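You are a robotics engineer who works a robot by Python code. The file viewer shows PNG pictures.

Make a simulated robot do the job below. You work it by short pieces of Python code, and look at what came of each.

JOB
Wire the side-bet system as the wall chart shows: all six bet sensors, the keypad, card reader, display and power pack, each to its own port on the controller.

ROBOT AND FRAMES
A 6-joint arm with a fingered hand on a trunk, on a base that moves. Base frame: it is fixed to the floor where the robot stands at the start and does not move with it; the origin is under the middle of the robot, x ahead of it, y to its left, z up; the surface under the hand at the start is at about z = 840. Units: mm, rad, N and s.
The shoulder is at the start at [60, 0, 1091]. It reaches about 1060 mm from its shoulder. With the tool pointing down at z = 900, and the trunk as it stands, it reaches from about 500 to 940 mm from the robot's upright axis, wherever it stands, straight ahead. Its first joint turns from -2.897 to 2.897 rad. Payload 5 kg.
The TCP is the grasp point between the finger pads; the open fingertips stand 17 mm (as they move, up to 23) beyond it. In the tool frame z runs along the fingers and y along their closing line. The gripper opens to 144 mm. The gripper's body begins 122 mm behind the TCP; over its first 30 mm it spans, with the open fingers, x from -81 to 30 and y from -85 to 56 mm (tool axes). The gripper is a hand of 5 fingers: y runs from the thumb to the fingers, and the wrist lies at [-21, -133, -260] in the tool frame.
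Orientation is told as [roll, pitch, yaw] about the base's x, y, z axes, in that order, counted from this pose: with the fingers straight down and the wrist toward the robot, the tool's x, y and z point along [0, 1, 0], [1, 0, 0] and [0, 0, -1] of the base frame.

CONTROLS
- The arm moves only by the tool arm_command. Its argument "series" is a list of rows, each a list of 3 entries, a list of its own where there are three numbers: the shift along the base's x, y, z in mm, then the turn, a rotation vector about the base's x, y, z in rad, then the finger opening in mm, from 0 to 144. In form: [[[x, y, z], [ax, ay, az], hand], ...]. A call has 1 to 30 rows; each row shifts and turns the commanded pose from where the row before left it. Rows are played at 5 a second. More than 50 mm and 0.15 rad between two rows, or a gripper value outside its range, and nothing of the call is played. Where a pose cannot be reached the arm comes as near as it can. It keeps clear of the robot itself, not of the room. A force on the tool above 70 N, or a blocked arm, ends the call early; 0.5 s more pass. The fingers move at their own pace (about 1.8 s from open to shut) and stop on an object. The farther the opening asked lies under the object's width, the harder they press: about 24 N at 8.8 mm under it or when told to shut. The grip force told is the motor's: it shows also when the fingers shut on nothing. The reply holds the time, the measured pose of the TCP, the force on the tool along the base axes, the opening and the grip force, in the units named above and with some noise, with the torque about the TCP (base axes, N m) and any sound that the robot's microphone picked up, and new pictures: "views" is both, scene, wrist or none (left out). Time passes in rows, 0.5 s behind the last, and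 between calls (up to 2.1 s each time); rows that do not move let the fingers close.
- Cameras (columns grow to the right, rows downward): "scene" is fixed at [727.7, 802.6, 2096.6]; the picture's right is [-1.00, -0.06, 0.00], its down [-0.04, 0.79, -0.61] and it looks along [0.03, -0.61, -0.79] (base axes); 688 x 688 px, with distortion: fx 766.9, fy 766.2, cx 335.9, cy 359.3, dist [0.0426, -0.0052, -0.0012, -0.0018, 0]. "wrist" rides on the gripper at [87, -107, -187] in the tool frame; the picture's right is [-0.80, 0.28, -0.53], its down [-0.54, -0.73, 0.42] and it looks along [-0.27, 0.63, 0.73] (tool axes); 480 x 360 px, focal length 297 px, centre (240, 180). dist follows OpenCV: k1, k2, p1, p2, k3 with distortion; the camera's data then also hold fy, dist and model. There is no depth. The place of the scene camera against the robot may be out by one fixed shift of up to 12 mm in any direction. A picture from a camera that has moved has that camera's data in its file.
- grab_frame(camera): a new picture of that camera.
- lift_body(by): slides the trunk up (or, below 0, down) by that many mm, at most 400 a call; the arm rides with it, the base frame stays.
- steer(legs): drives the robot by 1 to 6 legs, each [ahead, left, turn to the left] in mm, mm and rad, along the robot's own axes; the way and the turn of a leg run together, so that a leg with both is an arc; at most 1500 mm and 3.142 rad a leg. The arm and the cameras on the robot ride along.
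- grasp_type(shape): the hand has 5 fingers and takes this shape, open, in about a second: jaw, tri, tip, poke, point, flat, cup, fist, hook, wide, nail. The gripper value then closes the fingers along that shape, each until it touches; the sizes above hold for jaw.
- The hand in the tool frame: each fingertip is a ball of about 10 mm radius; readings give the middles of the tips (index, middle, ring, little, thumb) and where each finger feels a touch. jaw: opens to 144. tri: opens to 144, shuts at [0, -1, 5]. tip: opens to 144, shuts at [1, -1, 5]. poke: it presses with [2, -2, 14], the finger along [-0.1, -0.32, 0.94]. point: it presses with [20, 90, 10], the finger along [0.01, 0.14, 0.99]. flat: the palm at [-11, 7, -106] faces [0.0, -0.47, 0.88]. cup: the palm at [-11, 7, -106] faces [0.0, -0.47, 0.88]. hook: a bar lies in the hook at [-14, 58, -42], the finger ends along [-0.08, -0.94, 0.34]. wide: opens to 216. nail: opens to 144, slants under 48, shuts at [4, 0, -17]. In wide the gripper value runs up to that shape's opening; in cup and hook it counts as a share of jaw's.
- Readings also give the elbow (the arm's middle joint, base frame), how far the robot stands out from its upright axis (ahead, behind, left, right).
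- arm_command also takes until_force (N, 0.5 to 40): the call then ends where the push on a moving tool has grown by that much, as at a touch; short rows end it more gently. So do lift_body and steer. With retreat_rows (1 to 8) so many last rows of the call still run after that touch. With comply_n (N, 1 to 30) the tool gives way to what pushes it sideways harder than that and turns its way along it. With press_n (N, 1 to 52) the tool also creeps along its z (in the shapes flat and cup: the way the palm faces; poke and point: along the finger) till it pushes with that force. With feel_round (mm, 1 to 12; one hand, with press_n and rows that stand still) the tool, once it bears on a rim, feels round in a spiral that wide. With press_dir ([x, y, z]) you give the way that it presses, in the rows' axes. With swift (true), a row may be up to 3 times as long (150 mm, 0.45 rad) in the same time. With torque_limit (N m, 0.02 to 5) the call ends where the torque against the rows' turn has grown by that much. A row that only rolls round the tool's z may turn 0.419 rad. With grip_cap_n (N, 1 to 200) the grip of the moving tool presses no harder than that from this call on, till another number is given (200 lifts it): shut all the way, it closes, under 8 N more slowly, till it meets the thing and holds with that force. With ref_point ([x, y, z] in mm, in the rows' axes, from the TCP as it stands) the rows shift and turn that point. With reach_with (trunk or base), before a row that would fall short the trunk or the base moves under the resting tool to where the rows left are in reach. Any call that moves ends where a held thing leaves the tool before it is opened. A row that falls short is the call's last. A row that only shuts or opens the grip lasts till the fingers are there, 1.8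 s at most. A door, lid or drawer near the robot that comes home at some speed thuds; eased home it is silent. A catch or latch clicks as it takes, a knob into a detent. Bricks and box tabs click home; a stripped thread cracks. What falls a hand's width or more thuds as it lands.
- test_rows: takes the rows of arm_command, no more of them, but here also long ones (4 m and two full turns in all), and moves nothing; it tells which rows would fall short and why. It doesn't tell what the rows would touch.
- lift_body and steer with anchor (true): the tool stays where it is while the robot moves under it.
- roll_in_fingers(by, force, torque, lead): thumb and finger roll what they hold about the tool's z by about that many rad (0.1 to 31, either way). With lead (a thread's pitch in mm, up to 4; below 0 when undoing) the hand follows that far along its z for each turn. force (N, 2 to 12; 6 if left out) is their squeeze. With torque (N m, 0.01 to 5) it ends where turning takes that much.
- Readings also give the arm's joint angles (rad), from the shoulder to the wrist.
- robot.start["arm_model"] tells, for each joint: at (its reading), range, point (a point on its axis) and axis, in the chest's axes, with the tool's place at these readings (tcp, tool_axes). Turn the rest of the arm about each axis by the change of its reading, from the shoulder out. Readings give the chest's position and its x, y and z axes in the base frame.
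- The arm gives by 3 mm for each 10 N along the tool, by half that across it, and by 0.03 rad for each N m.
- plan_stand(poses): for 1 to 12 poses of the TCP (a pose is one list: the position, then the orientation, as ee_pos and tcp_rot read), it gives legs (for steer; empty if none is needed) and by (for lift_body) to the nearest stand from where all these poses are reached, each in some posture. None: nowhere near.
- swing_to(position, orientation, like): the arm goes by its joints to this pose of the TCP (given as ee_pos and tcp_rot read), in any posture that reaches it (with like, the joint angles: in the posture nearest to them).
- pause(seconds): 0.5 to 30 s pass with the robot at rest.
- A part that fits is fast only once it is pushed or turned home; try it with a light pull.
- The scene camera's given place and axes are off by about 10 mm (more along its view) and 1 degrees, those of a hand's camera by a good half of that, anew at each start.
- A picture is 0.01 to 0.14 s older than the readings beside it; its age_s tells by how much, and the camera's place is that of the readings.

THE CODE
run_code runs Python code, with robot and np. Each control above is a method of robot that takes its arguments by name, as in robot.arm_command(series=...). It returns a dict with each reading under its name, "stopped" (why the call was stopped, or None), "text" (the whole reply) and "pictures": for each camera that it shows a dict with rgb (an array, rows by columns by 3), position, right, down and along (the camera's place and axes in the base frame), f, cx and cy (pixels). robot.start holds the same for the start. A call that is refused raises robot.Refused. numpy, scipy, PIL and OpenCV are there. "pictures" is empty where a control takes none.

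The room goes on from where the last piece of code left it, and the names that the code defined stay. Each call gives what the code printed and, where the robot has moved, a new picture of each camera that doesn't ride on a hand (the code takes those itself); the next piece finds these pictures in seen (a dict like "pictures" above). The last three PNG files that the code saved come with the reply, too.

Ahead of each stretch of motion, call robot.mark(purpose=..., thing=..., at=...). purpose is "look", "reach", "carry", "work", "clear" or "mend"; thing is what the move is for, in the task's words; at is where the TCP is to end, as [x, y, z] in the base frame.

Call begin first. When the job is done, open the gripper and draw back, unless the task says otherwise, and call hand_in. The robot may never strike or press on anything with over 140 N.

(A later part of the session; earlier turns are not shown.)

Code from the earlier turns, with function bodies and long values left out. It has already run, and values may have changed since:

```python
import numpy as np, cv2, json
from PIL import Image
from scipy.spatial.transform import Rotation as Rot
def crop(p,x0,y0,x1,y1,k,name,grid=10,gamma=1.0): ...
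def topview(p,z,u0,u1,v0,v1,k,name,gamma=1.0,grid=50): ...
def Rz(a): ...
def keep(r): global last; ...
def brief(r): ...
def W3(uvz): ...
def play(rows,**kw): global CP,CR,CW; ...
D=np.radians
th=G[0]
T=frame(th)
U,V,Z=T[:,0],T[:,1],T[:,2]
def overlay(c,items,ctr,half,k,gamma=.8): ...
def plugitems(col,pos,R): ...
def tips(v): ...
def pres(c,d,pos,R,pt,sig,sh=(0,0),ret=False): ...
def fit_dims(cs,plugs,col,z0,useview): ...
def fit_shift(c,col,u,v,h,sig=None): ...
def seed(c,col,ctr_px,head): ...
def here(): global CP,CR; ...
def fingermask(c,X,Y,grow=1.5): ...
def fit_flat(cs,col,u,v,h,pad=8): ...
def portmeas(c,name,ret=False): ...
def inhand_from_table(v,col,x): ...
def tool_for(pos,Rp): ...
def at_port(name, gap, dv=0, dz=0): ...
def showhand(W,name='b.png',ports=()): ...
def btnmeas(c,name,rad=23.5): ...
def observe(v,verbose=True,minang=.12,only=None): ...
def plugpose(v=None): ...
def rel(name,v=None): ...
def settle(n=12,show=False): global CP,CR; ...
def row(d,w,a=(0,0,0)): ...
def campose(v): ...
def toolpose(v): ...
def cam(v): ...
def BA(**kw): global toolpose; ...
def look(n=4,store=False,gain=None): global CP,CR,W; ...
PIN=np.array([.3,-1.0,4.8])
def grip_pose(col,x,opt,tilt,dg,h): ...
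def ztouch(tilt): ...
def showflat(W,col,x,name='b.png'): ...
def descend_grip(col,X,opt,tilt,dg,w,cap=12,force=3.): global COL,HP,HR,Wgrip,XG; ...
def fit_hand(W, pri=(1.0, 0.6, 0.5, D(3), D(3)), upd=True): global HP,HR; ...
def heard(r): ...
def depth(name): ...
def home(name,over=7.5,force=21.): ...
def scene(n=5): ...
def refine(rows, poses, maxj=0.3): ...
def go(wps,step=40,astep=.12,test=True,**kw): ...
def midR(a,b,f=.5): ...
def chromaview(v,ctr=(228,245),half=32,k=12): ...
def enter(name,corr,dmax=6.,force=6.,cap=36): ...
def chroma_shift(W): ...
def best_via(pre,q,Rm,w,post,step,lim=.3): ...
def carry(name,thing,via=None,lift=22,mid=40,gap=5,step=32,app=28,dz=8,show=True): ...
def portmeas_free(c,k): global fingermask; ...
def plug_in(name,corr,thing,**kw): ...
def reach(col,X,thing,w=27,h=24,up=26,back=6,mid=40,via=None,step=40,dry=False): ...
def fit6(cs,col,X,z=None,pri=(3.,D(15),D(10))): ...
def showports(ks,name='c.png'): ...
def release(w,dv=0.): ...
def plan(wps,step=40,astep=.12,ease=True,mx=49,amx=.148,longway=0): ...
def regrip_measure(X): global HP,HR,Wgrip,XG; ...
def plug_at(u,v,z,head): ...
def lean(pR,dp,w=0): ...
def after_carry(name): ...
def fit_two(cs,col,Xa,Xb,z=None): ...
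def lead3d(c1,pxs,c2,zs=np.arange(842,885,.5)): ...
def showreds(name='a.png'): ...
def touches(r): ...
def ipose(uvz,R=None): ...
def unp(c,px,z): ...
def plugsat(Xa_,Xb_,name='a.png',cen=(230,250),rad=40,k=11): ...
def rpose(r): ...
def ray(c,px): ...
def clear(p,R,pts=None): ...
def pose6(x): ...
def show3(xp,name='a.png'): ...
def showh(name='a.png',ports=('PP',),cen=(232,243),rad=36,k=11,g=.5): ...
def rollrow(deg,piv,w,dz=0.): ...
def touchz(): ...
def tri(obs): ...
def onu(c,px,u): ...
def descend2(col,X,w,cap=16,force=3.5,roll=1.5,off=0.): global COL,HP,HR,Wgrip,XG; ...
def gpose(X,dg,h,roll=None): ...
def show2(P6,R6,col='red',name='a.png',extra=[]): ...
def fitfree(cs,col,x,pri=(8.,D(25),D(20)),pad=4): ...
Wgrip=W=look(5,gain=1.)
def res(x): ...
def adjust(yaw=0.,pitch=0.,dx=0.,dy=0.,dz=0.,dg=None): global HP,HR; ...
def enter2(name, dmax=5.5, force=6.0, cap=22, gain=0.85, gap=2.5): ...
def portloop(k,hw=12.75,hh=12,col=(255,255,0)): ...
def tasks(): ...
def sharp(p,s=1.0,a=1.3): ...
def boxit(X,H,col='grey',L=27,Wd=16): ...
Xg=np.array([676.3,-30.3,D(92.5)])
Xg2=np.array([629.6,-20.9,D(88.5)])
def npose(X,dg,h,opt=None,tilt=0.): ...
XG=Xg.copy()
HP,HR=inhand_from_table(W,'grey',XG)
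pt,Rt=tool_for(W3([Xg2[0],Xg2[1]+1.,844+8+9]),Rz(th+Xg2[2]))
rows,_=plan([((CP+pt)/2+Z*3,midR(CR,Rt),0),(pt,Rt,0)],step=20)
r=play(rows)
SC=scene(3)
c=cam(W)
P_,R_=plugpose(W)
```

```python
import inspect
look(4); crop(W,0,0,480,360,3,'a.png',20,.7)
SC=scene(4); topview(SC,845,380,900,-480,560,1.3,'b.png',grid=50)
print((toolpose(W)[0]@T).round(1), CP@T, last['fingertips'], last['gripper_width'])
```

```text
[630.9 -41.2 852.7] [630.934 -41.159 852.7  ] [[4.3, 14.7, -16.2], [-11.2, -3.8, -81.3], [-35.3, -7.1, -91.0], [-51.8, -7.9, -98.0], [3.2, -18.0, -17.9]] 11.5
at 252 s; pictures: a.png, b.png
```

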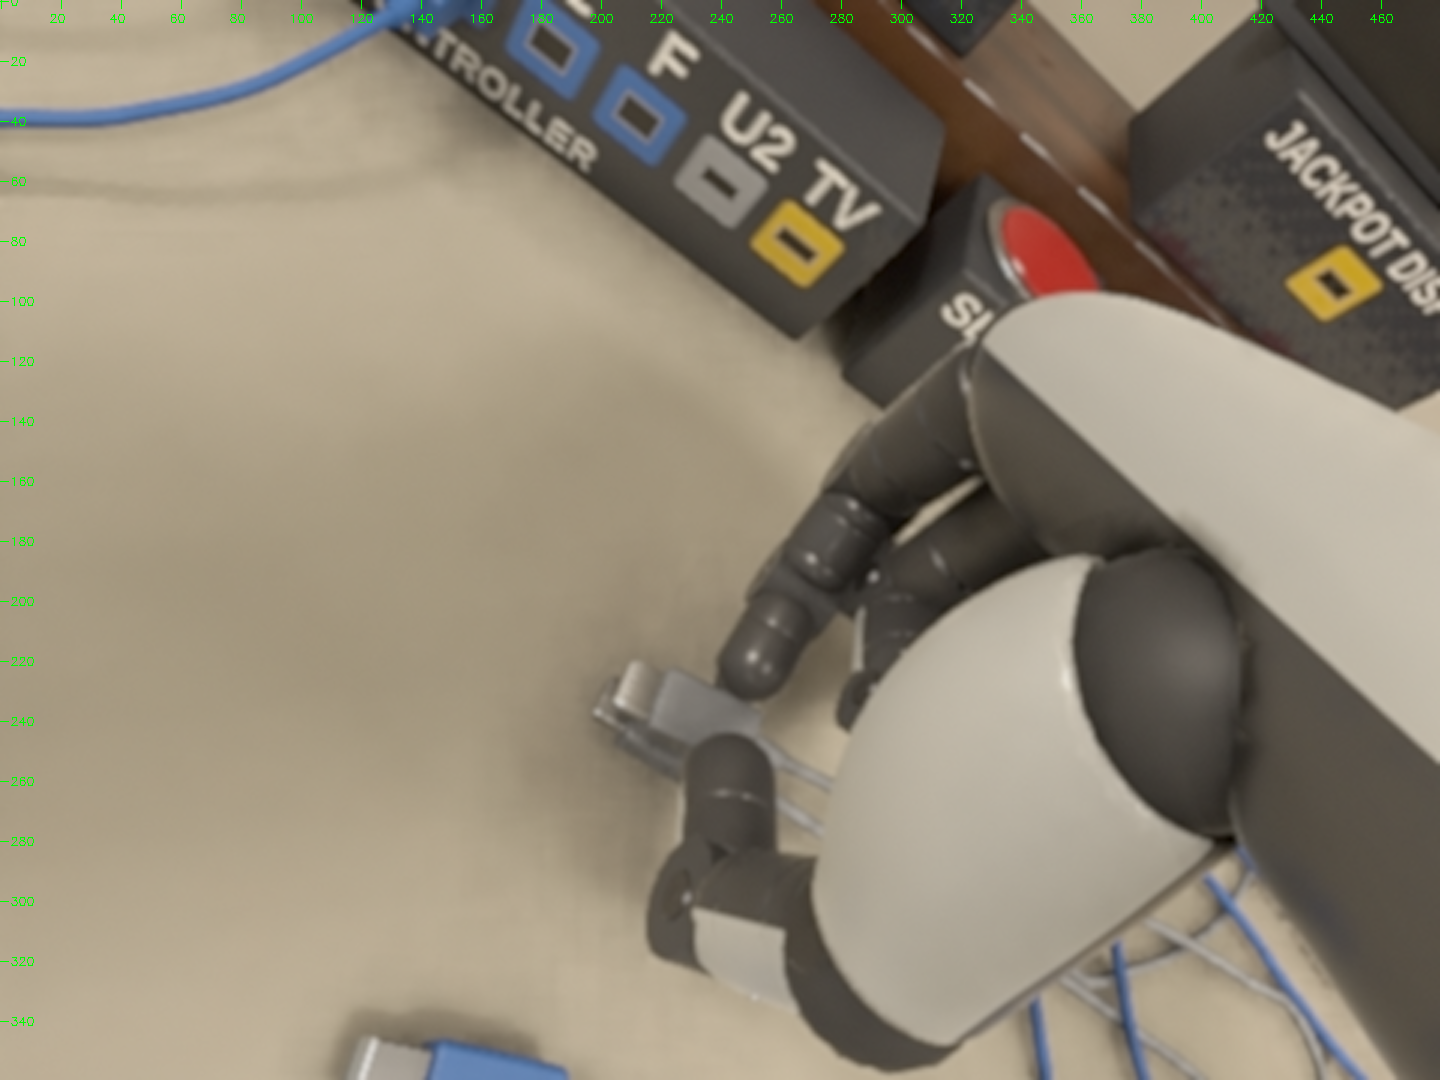

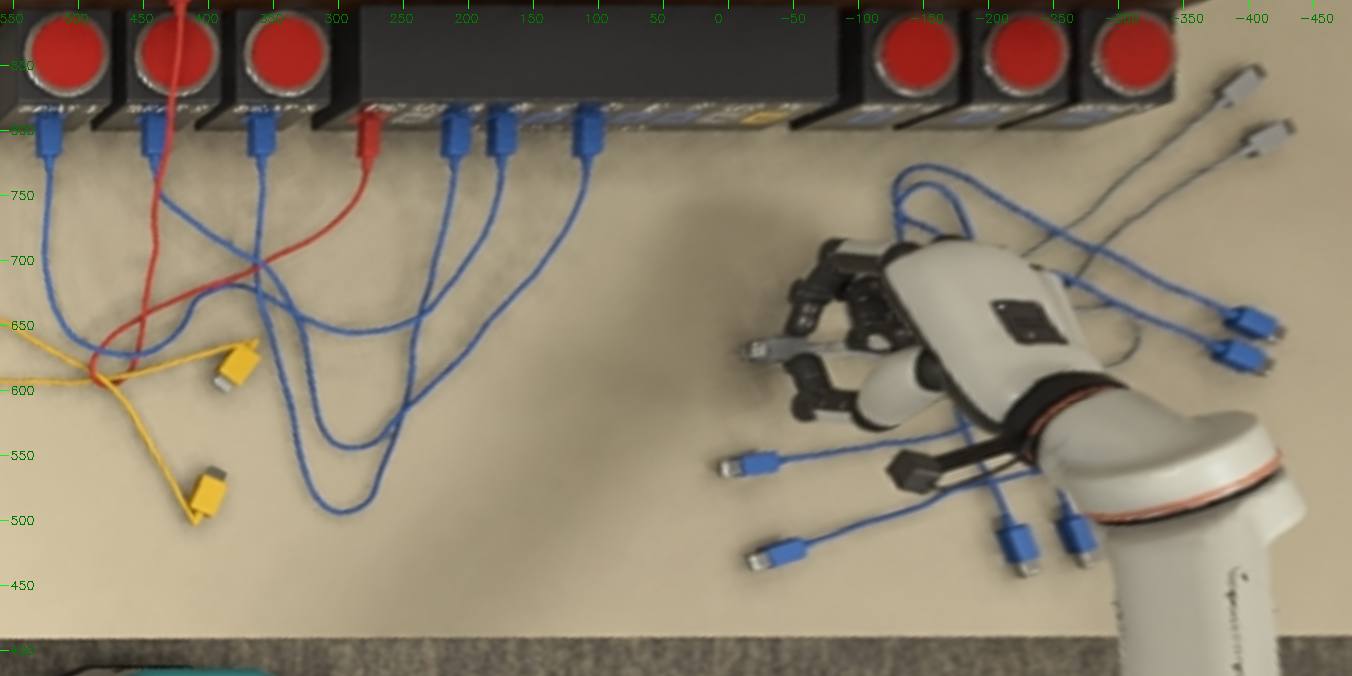

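```python
robot.mark(purpose="carry",thing="card reader lead's plug, onto its twin for a slimmer grip",at=(CP-Z*8).round().tolist())
r=play([row([0,0,-2.5],0)]*5,until_force=1.5); brief(r); print(r.get('touch'))
look(4,gain=1.); crop(W,170,190,300,300,8,'a.png',10,.7)
print((toolpose(W)[0]@T).round(1))
```

```text
t 253.3 uvz [630.3 -42.4 848.5] rot [-0.004, 0.002, -0.378] F(uvz) [-0.8  0.4  0.8] w 11.5 g 4.8 stop stopped in row 4: the force on the tool changed by as much as was asked; the commanded pose now lies on the row's line, as far along as the tool got
[[1.2, 7.1, -9.2], None, None, None, [-0.3, -10.1, -9.2]]
[630.4 -42.  849.1]
at 253 s; pictures: scene, a.png
```

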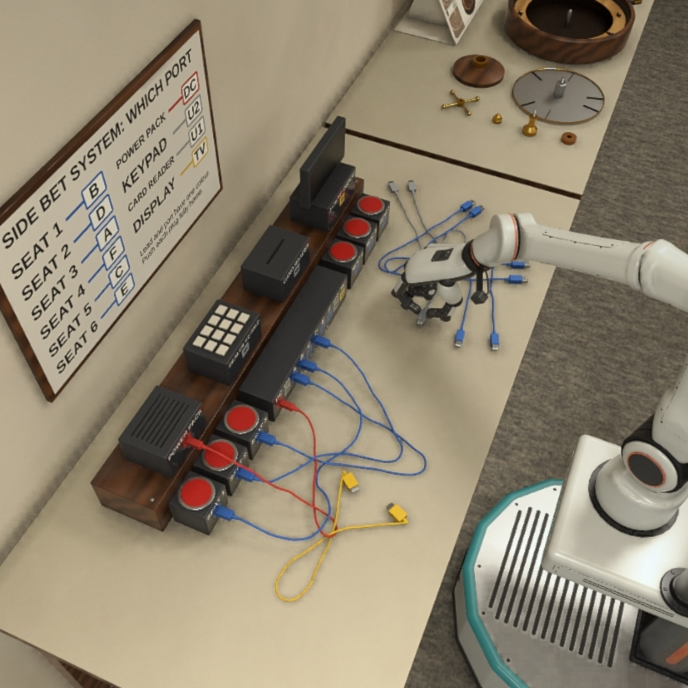

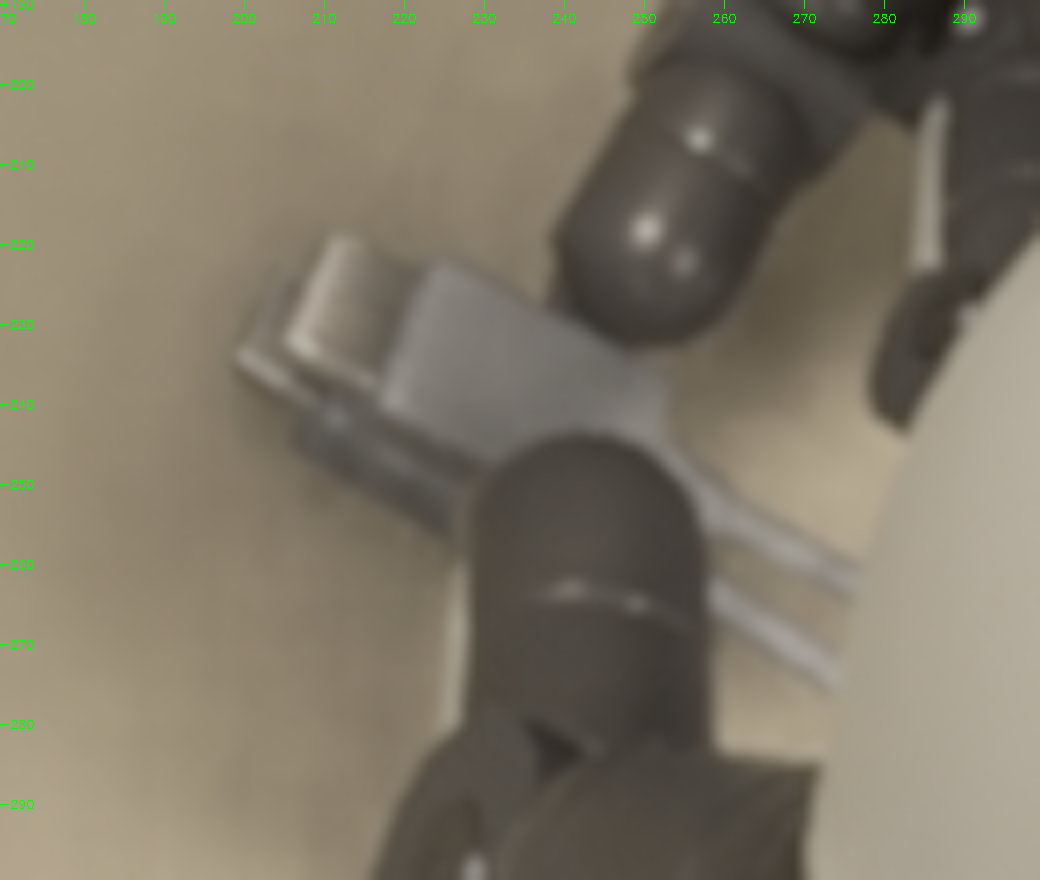

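```python
r=play([row([0,0,-1.3],0)]*2,until_force=3.); brief(r); print(r.get('touch'))
look(3,gain=1.); a=crop(W,170,190,300,300,6,'a.png',10,.7)
print((toolpose(W)[0]@T).round(1), touchz())
```

```text
t 254.4 uvz [630.8 -42.4 848.3] rot [-0.004, 0.002, -0.378] F(uvz) [0.3 0.1 0.8] w 11.6 g 4.9 stop stopped in row 2: the force on the tool changed by as much as was asked; the commanded pose now lies on the row's line, as far along as the tool got
[[1.1, 6.8, -10.0], None, None, None, [-0.9, -10.1, -9.8]]
[630.9 -42.  848.9] [array([637.8, -41. , 858.8]), array([620.8, -42.6, 858.7])]
at 254 s; pictures: scene, a.png
```

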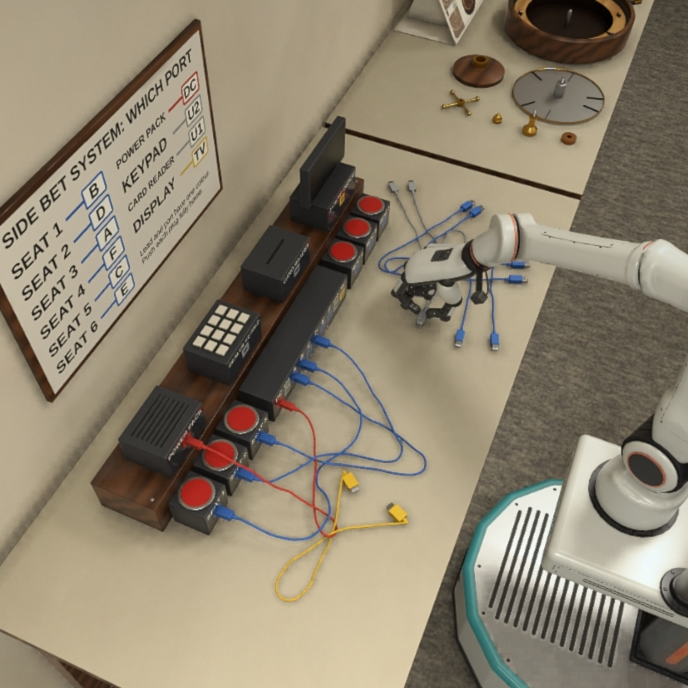

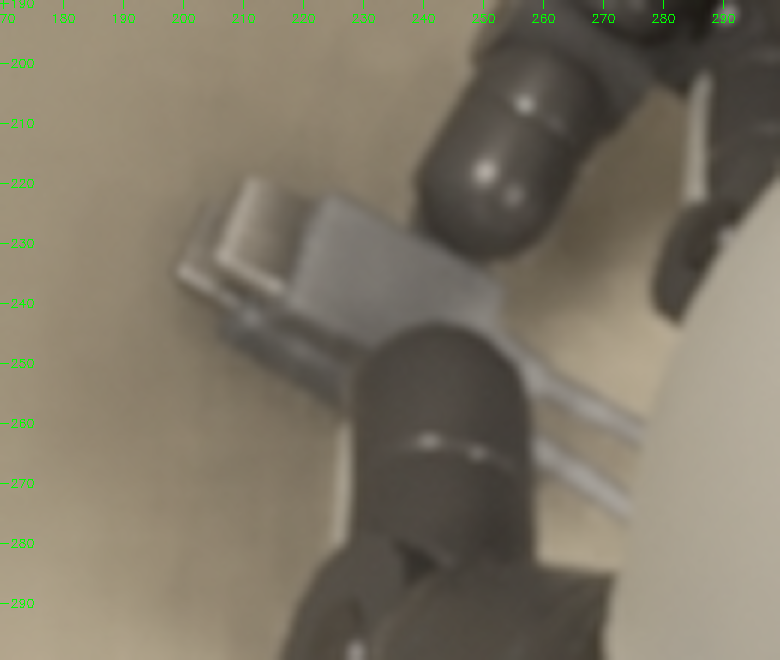

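```python
robot.mark(purpose="clear",thing="card reader lead's plug",at=(CP+Z*40).round().tolist())
r=play([row([0,0,0],27),row([0,0,1],28),row([0,0,9],30),row([0,0,20],32),row([0,0,10],32)]); brief(r); print(r.get('touch'))
look(4,gain=1.,store=True); a=crop(W,120,170,300,340,6,'a.png',10,.7)
```

```text
t 257.1 uvz [629.9 -40.6 889.6] rot [-0.004, 0.002, -0.376] F(uvz) [-0.1  0.1  0.4] w 30.4 g 0.0 stop None
None
at 257 s; pictures: scene, a.png
```

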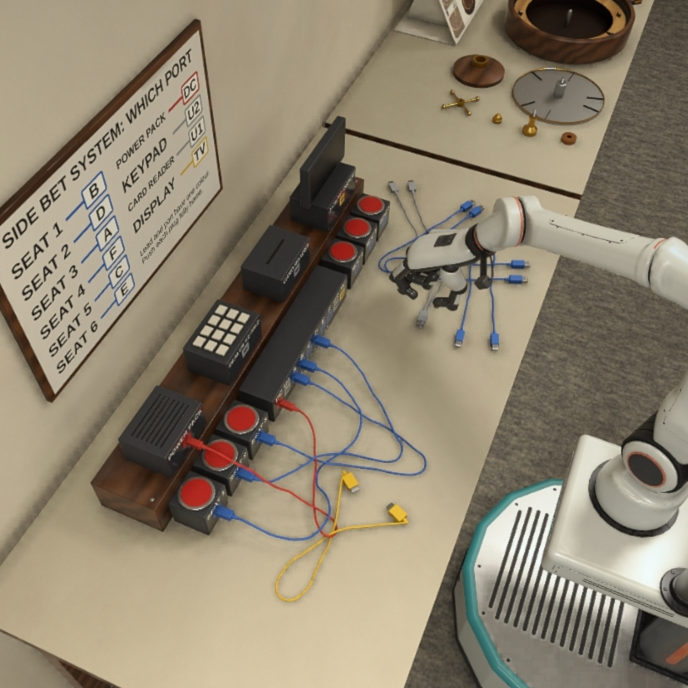

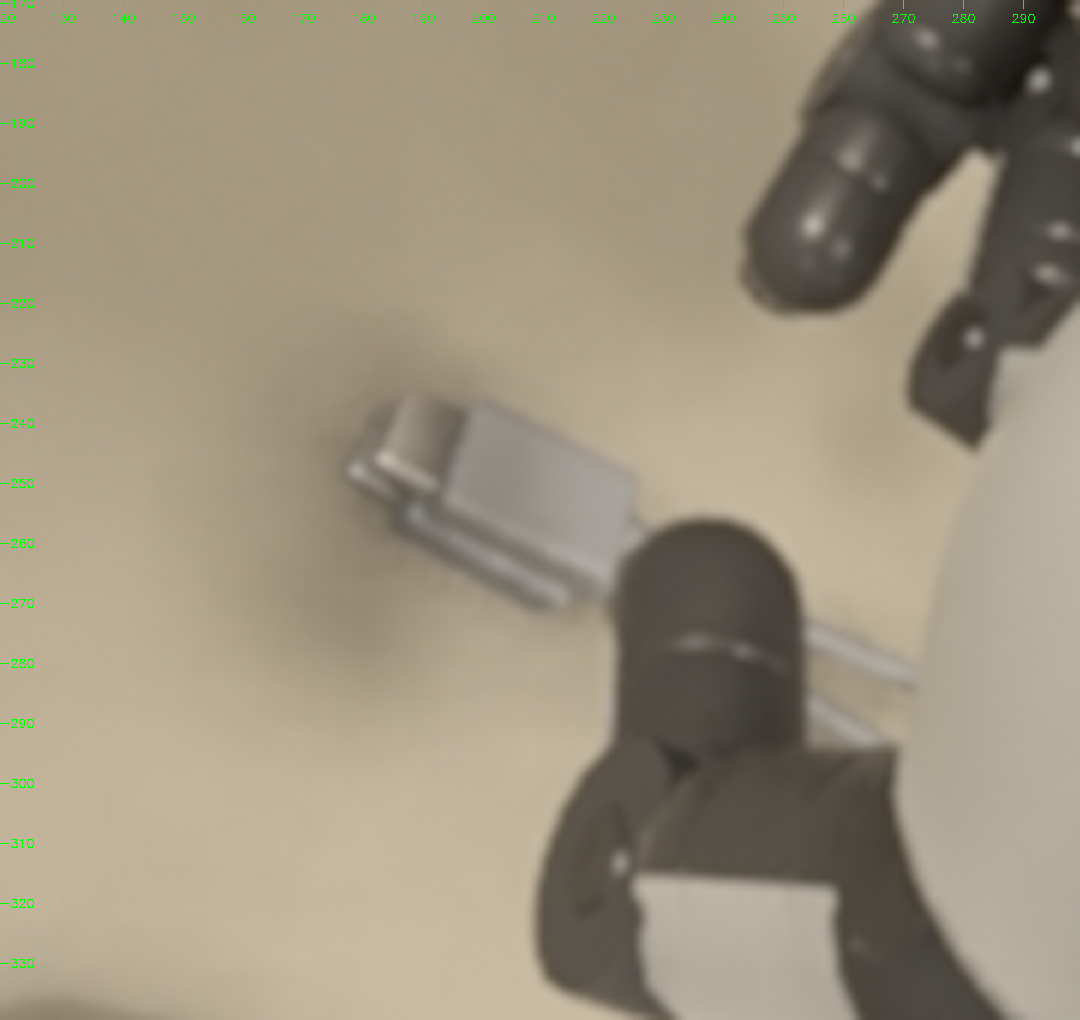

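```python
c=cam(W)
for z in (856,857,858):
    P=np.array([unp(c,p,z) for p in[(199.7,236.3),(193.3,251.8),(221.5,265.3),(225.6,249.5)]])
    P=P@T if abs(P[0,0]-630)>30 or abs(P[0,1]+20)>30 else P
    print(z,P.round(1).tolist(), np.linalg.norm(P[0]-P[1]).round(1),np.linalg.norm(P[1]-P[2]).round(1),np.linalg.norm(P[2]-P[3]).round(1),np.linalg.norm(P[3]-P[0]).round(1))
robot.mark(purpose="reach",thing="card reader lead's plug",at=W3([630,-40,858]).round().tolist())
r=keep(robot.grasp_type(shape='tip')); brief(r); CW=r['gripper_width']
look(4,gain=1.,store=True); a=crop(W,120,170,300,340,6,'a.png',10,.7)
```

```text
856 [[637.1, -19.4, 856.0], [622.4, -19.4, 856.0], [624.0, -46.9, 856.0], [638.5, -45.8, 856.0]] 14.7 27.5 14.5 26.4
857 [[636.6, -19.0, 857.0], [622.0, -19.1, 857.0], [623.5, -46.5, 857.0], [638.0, -45.4, 857.0]] 14.6 27.4 14.5 26.4
858 [[636.1, -18.7, 858.0], [621.5, -18.7, 858.0], [623.1, -46.1, 858.0], [637.5, -45.0, 858.0]] 14.6 27.4 14.4 26.3
t 257.9 uvz [630.1 -40.6 889.5] rot [-0.004, 0.002, -0.378] F(uvz) [ 0.2 -0.2  1.2] w 130.9 g 0.1 stop None
at 258 s; pictures: scene, a.png
```

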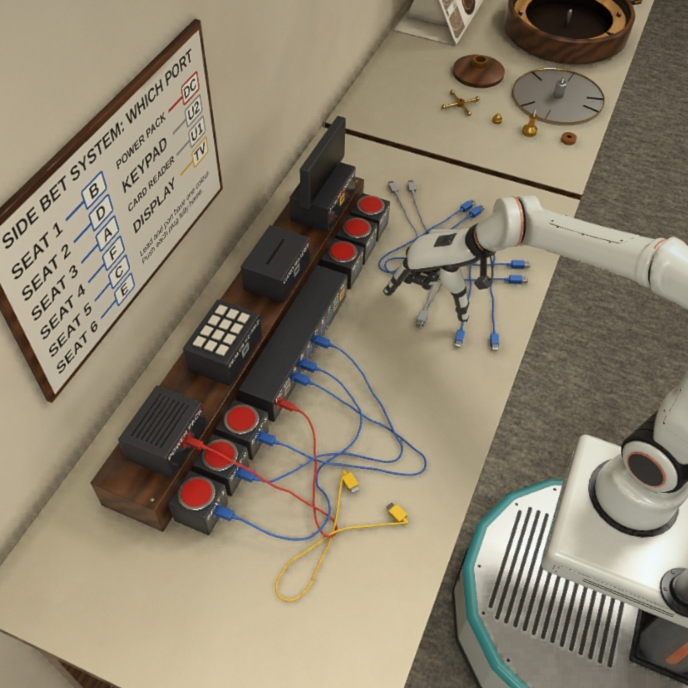

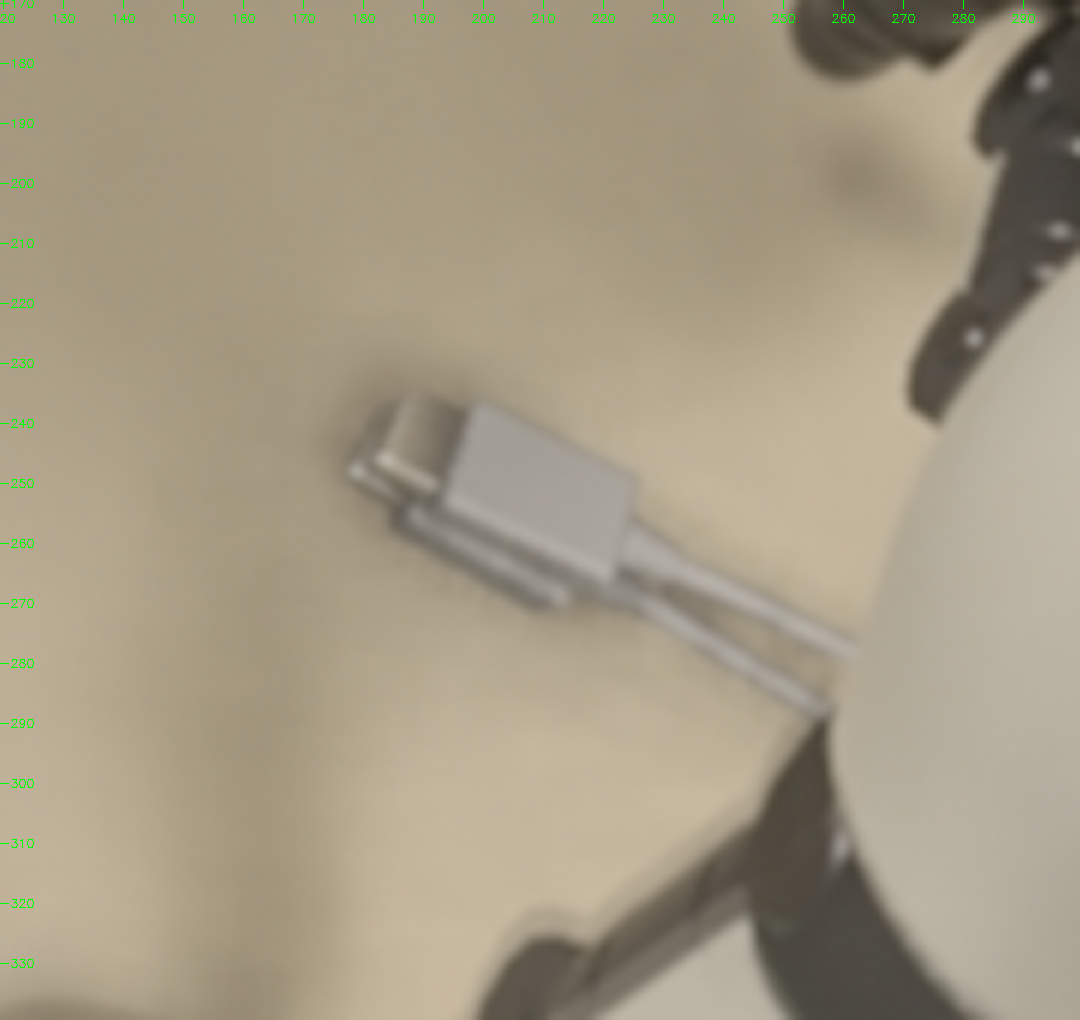

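```python
c=cam(W)
it=plugitems('grey',W3([629.7,-19.3,852]),Rz(th+D(93.0)))+[(k,P,(0,200,255)) for k,P,_ in plugitems('grey',W3([629.6,-20.9,844]),Rz(th+D(88.5)))]
im1=overlay(c,it,(205,253),35,14,.8); im0=overlay(c,[],(205,253),35,14,.8)
Image.fromarray(np.hstack([im0,im1])).save('a.png')
```

```text
at 258 s; pictures: a.png
```

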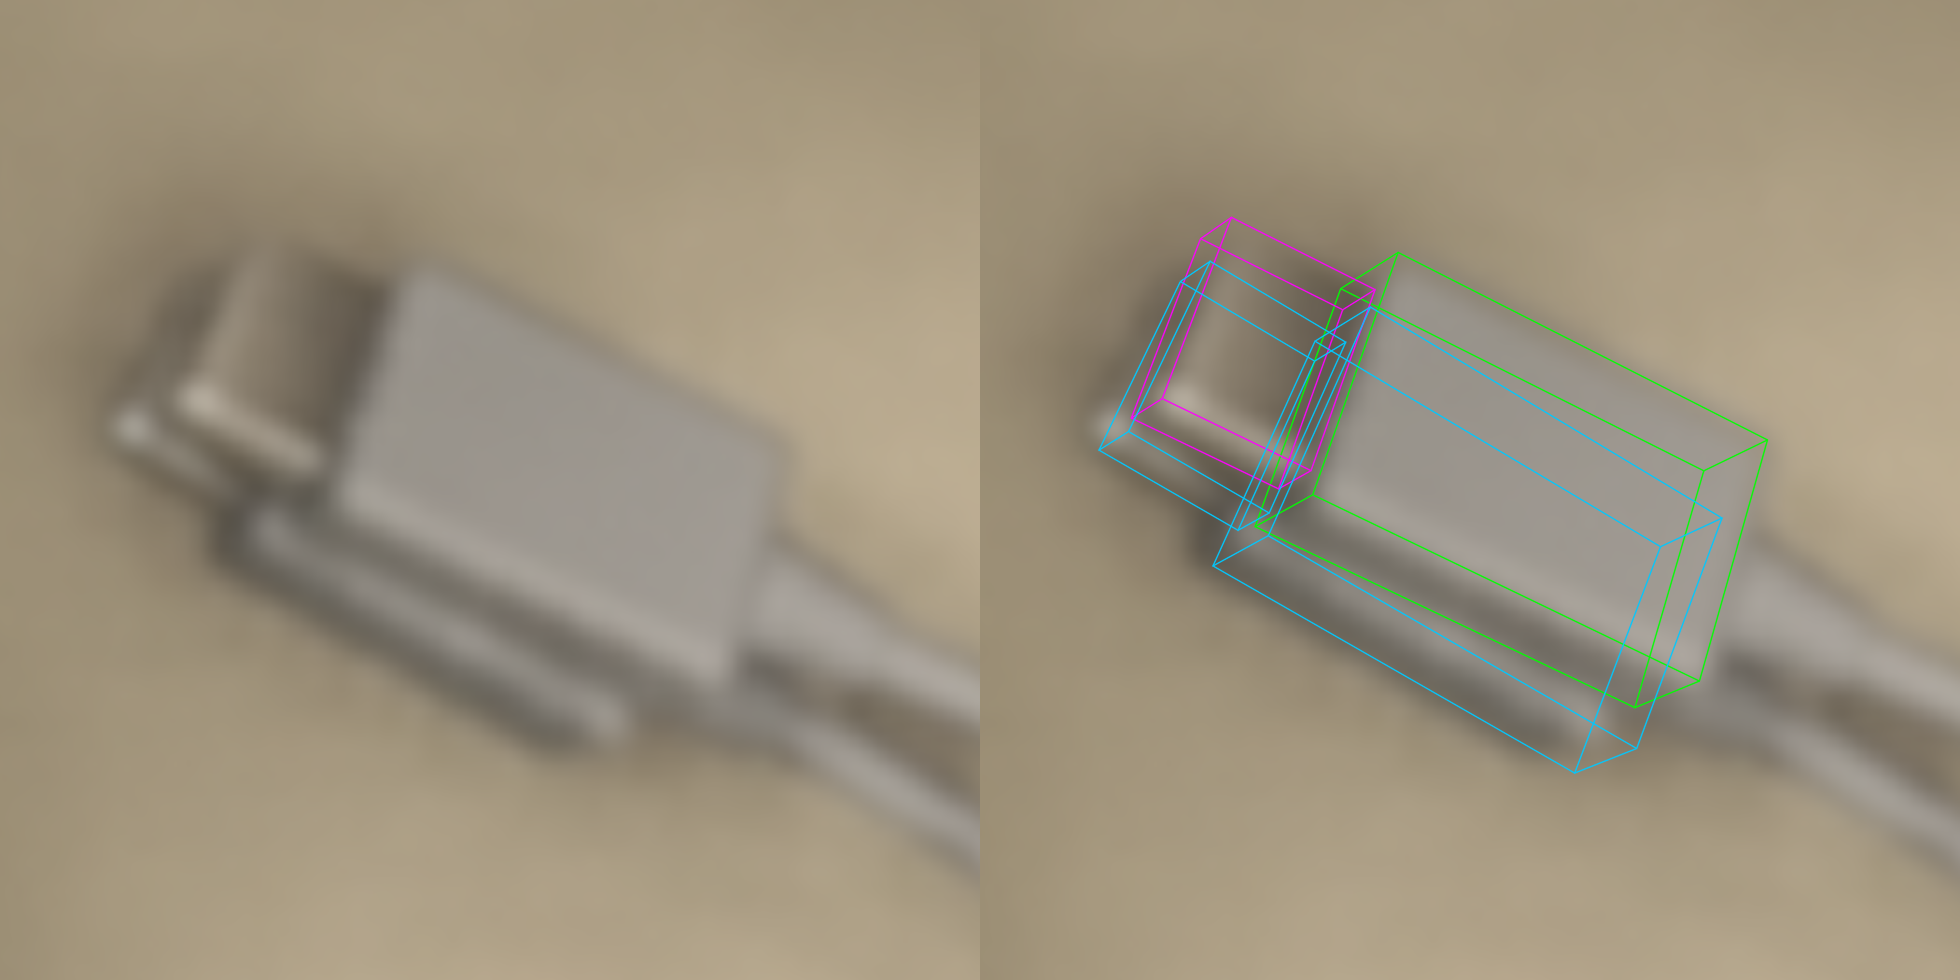

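```python
OPT='A'; TL=D(5); DG=17.5; ROLL=1.; COL='grey'
X=np.array([629.7,-19.8,D(93.)])
pg,Rg=gpose(X,DG,14)
print(pg@T, CP@T)
r=go([((CP+pg)/2+Z*4,midR(CR,Rg),55),(pg,Rg,27)],step=4.,astep=.05)
look(4,gain=1.,store=True); print('err',((toolpose(W)[0]-pg)@T).round(1)); print((tips(W)@T).round(1))
c=cam(W)
it=plugitems('grey',W3([X[0],X[1],852]),Rz(th+X[2]))+[(k,P,(0,200,255)) for k,P,_ in plugitems('grey',W3([629.6,-20.9,844]),Rz(th+D(88.5)))]
im1=overlay(c,it,(222,245),40,12,.8); im0=overlay(c,[],(222,245),40,12,.8)
Image.fromarray(np.hstack([im0,im1])).save('a.png')
```

```text
[631.568 -37.946 871.948] [629.731 -40.784 889.417]
t 260.1 uvz [633.1 -39.3 872.1] rot [0.086, -0.019, -0.306] F(uvz) [-0.1 -0.3 -0.8] w 42.1 g 0.1 stop None
err [ 0.9 -0.9  0.3]
[[662.5 -37.7 866.6]
 [598.5 -40.3 866.7]]
at 260 s; pictures: scene, a.png
```

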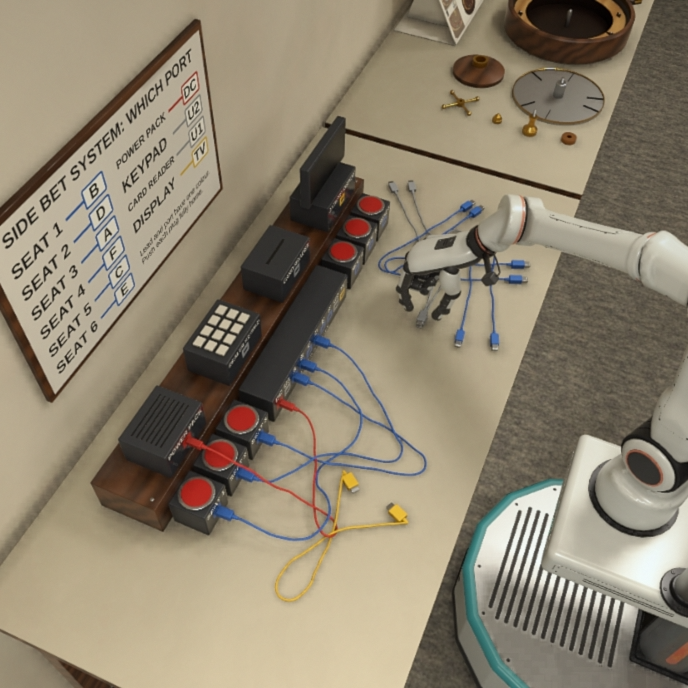

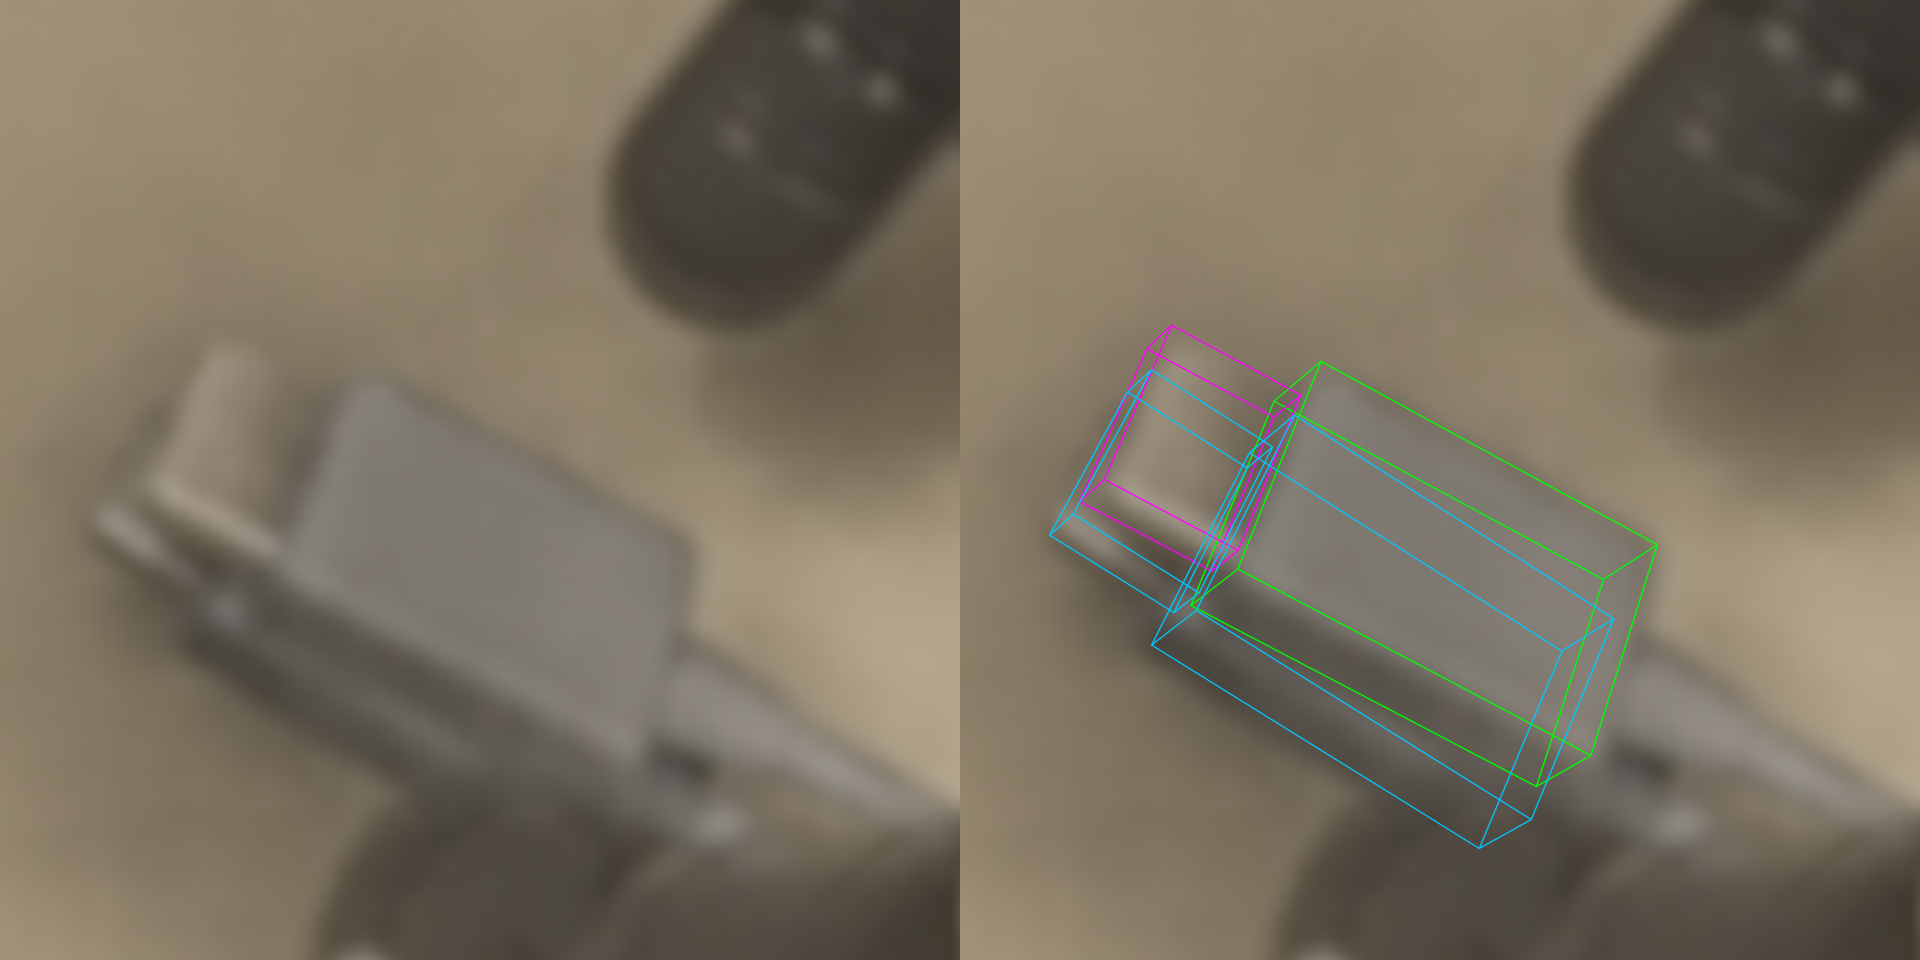

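```python
look(1,gain=.7)
pg,Rg=gpose(X,DG,.5)
d=(pg-CP)@T; a=Rot.from_matrix(Rg@CR.T).as_rotvec()@T
rows=[row([d[0],d[1],d[2]*.3],25,a)]+[row([0,0,d[2]*.7/3],25)]*3
r=play(rows,until_force=3.5); brief(r)
look(1,gain=1.); print('pinch',((CP+CR@PIN)@T).round(1),(tips(W)@T).round(1).tolist(),r.get('touch'))
if not r['stopped']:
    r=play([row([0,0,0],0)]*2,grip_cap_n=16); brief(r)
    Wgrip=look(4,gain=1.); print((tips(W)@T).round(1).tolist(),touchz())
    c=cam(W)
    it=plugitems('grey',W3([X[0],X[1],852]),Rz(th+X[2]))+[(k,P,(0,200,255)) for k,P,_ in plugitems('grey',W3([629.6,-20.9,844]),Rz(th+D(88.5)))]
    im1=overlay(c,it,(226,240),40,12,.7); im0=overlay(c,[],(226,240),40,12,.7)
    Image.fromarray(np.hstack([im0,im1])).save('a.png')
```

```text
t 261.4 uvz [631.9 -37.9 857.5] rot [0.086, -0.019, -0.306] F(uvz) [1.  0.8 0.4] w 23.0 g 0.0 stop None
pinch [630.3 -38.6 853.1] [[654.3, -37.2, 852.3], [608.0, -39.3, 853.1]] [None, None, None, None, [-2.2, -26.8, 17.3]]
t 262.9 uvz [632.3 -38.1 857.2] rot [0.086, -0.019, -0.306] F(uvz) [-0.4 -0.1 -0.5] w 13.4 g 15.5 stop None
[[646.5, -36.9, 853.7], [613.7, -39.9, 853.5]] [array([639.5, -38.2, 852.2]), array([622.5, -39.3, 852.9])]
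at 263 s; pictures: scene, a.png
```

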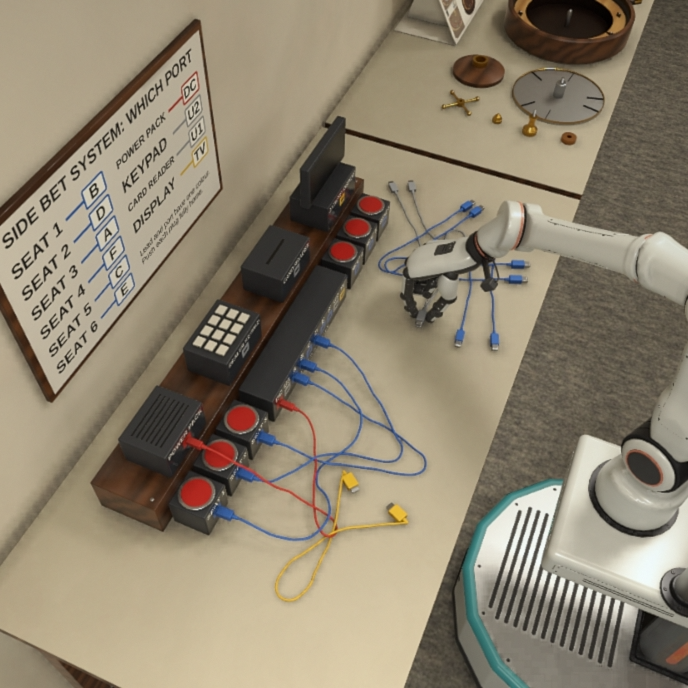

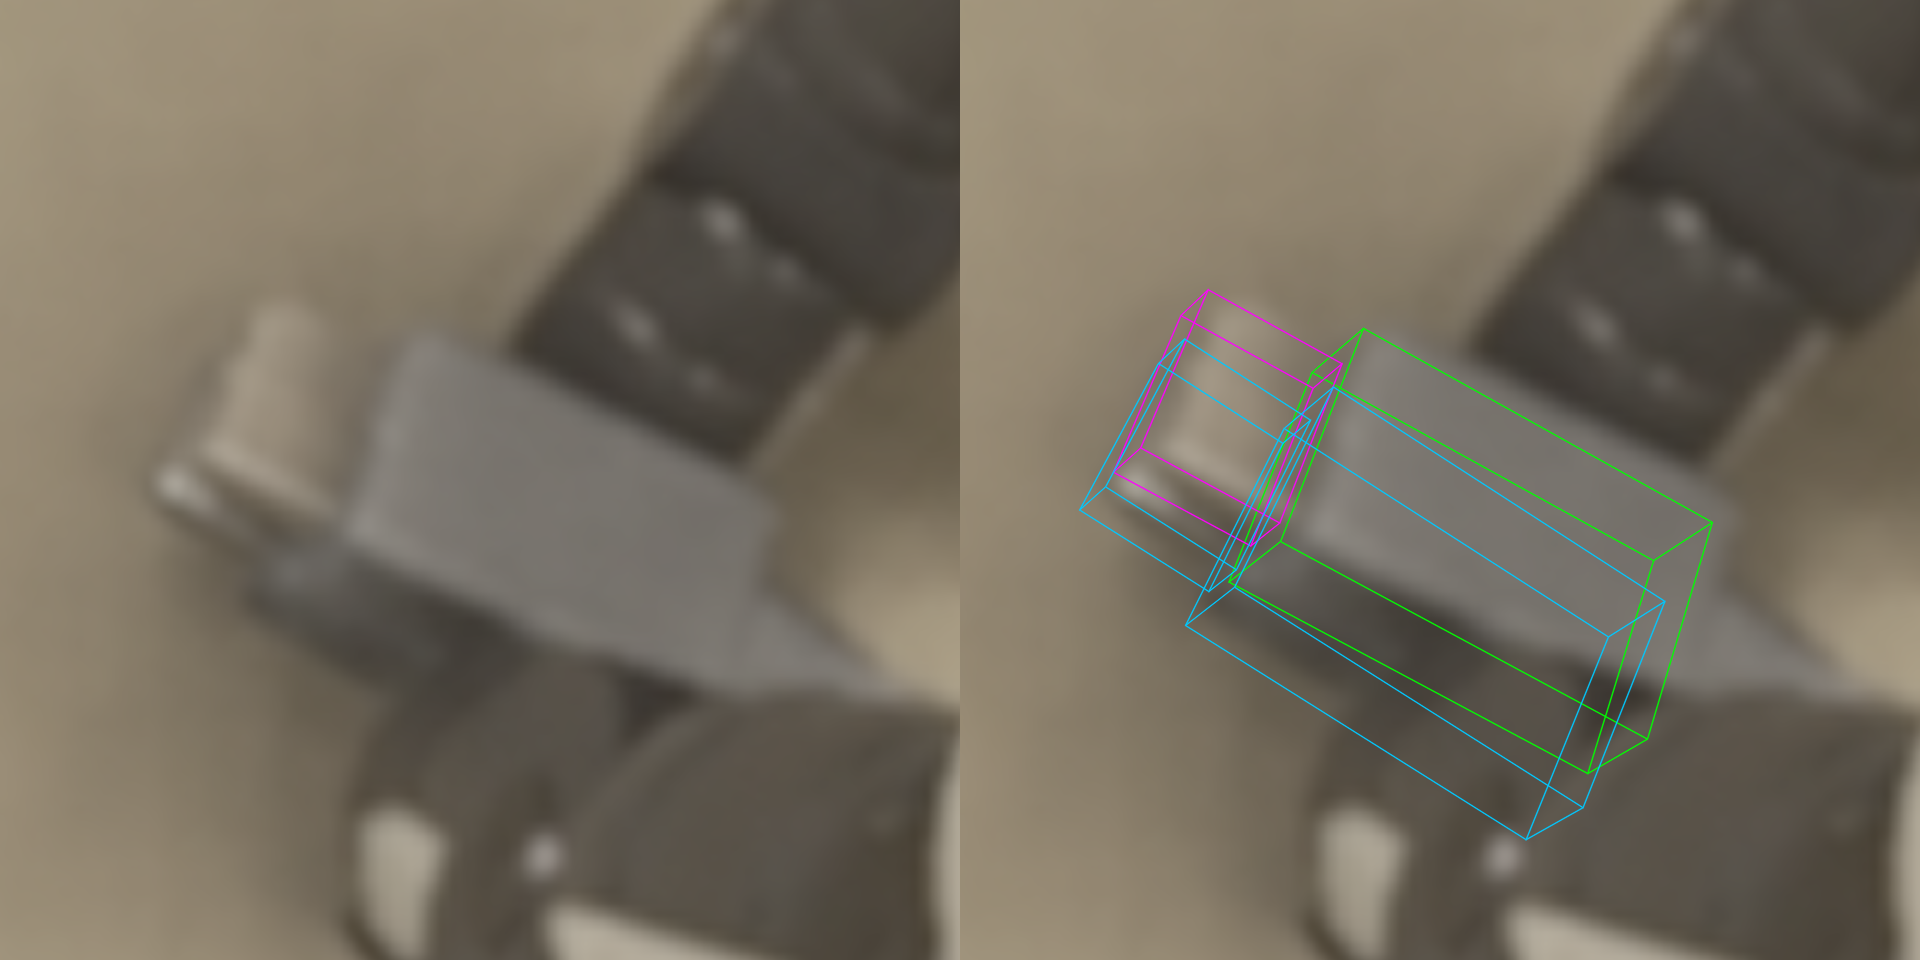

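```python
XG=np.array([630.8,-21.3,D(94.5)])
p,R=toolpose(Wgrip); HP=R.T@(W3([XG[0],XG[1],852.])-p); HR=R.T@Rz(th+XG[2]); print(HP,HR)
thing="card reader lead's plug to port U1"
robot.mark(purpose="carry",thing=thing,at=at_port('U1',-10)[0].round().tolist())
r=play([row([0,1,6],0),row([0,4,12],0),row([0,8,12],0)]); brief(r)
look(4,gain=1.,store=True); print((tips(W)@T).round(1).tolist(),touchz())
c=cam(W); p,R=toolpose(W)
it=plugitems('grey',p+R@HP,R@HR)
im1=overlay(c,it,(222,245),45,10,.7); im0=overlay(c,[],(222,245),45,10,.7)
Image.fromarray(np.hstack([im0,im1])).save('a.png')
```

```text
[17.597 -0.044  7.05 ] [[ 0.996 -0.027  0.086]
 [-0.029 -0.999  0.02 ]
 [ 0.085 -0.022 -0.996]]
t 264.0 uvz [632.3 -24.9 886. ] rot [0.089, -0.02, -0.306] F(uvz) [-0.5  0.9 -0.4] w 13.4 g 16.2 stop None
[[646.7, -23.0, 882.6], [613.9, -25.9, 882.3]] [array([639.7, -22.9, 880.9]), array([622.9, -24.7, 882.2])]
at 264 s; pictures: scene, a.png
```

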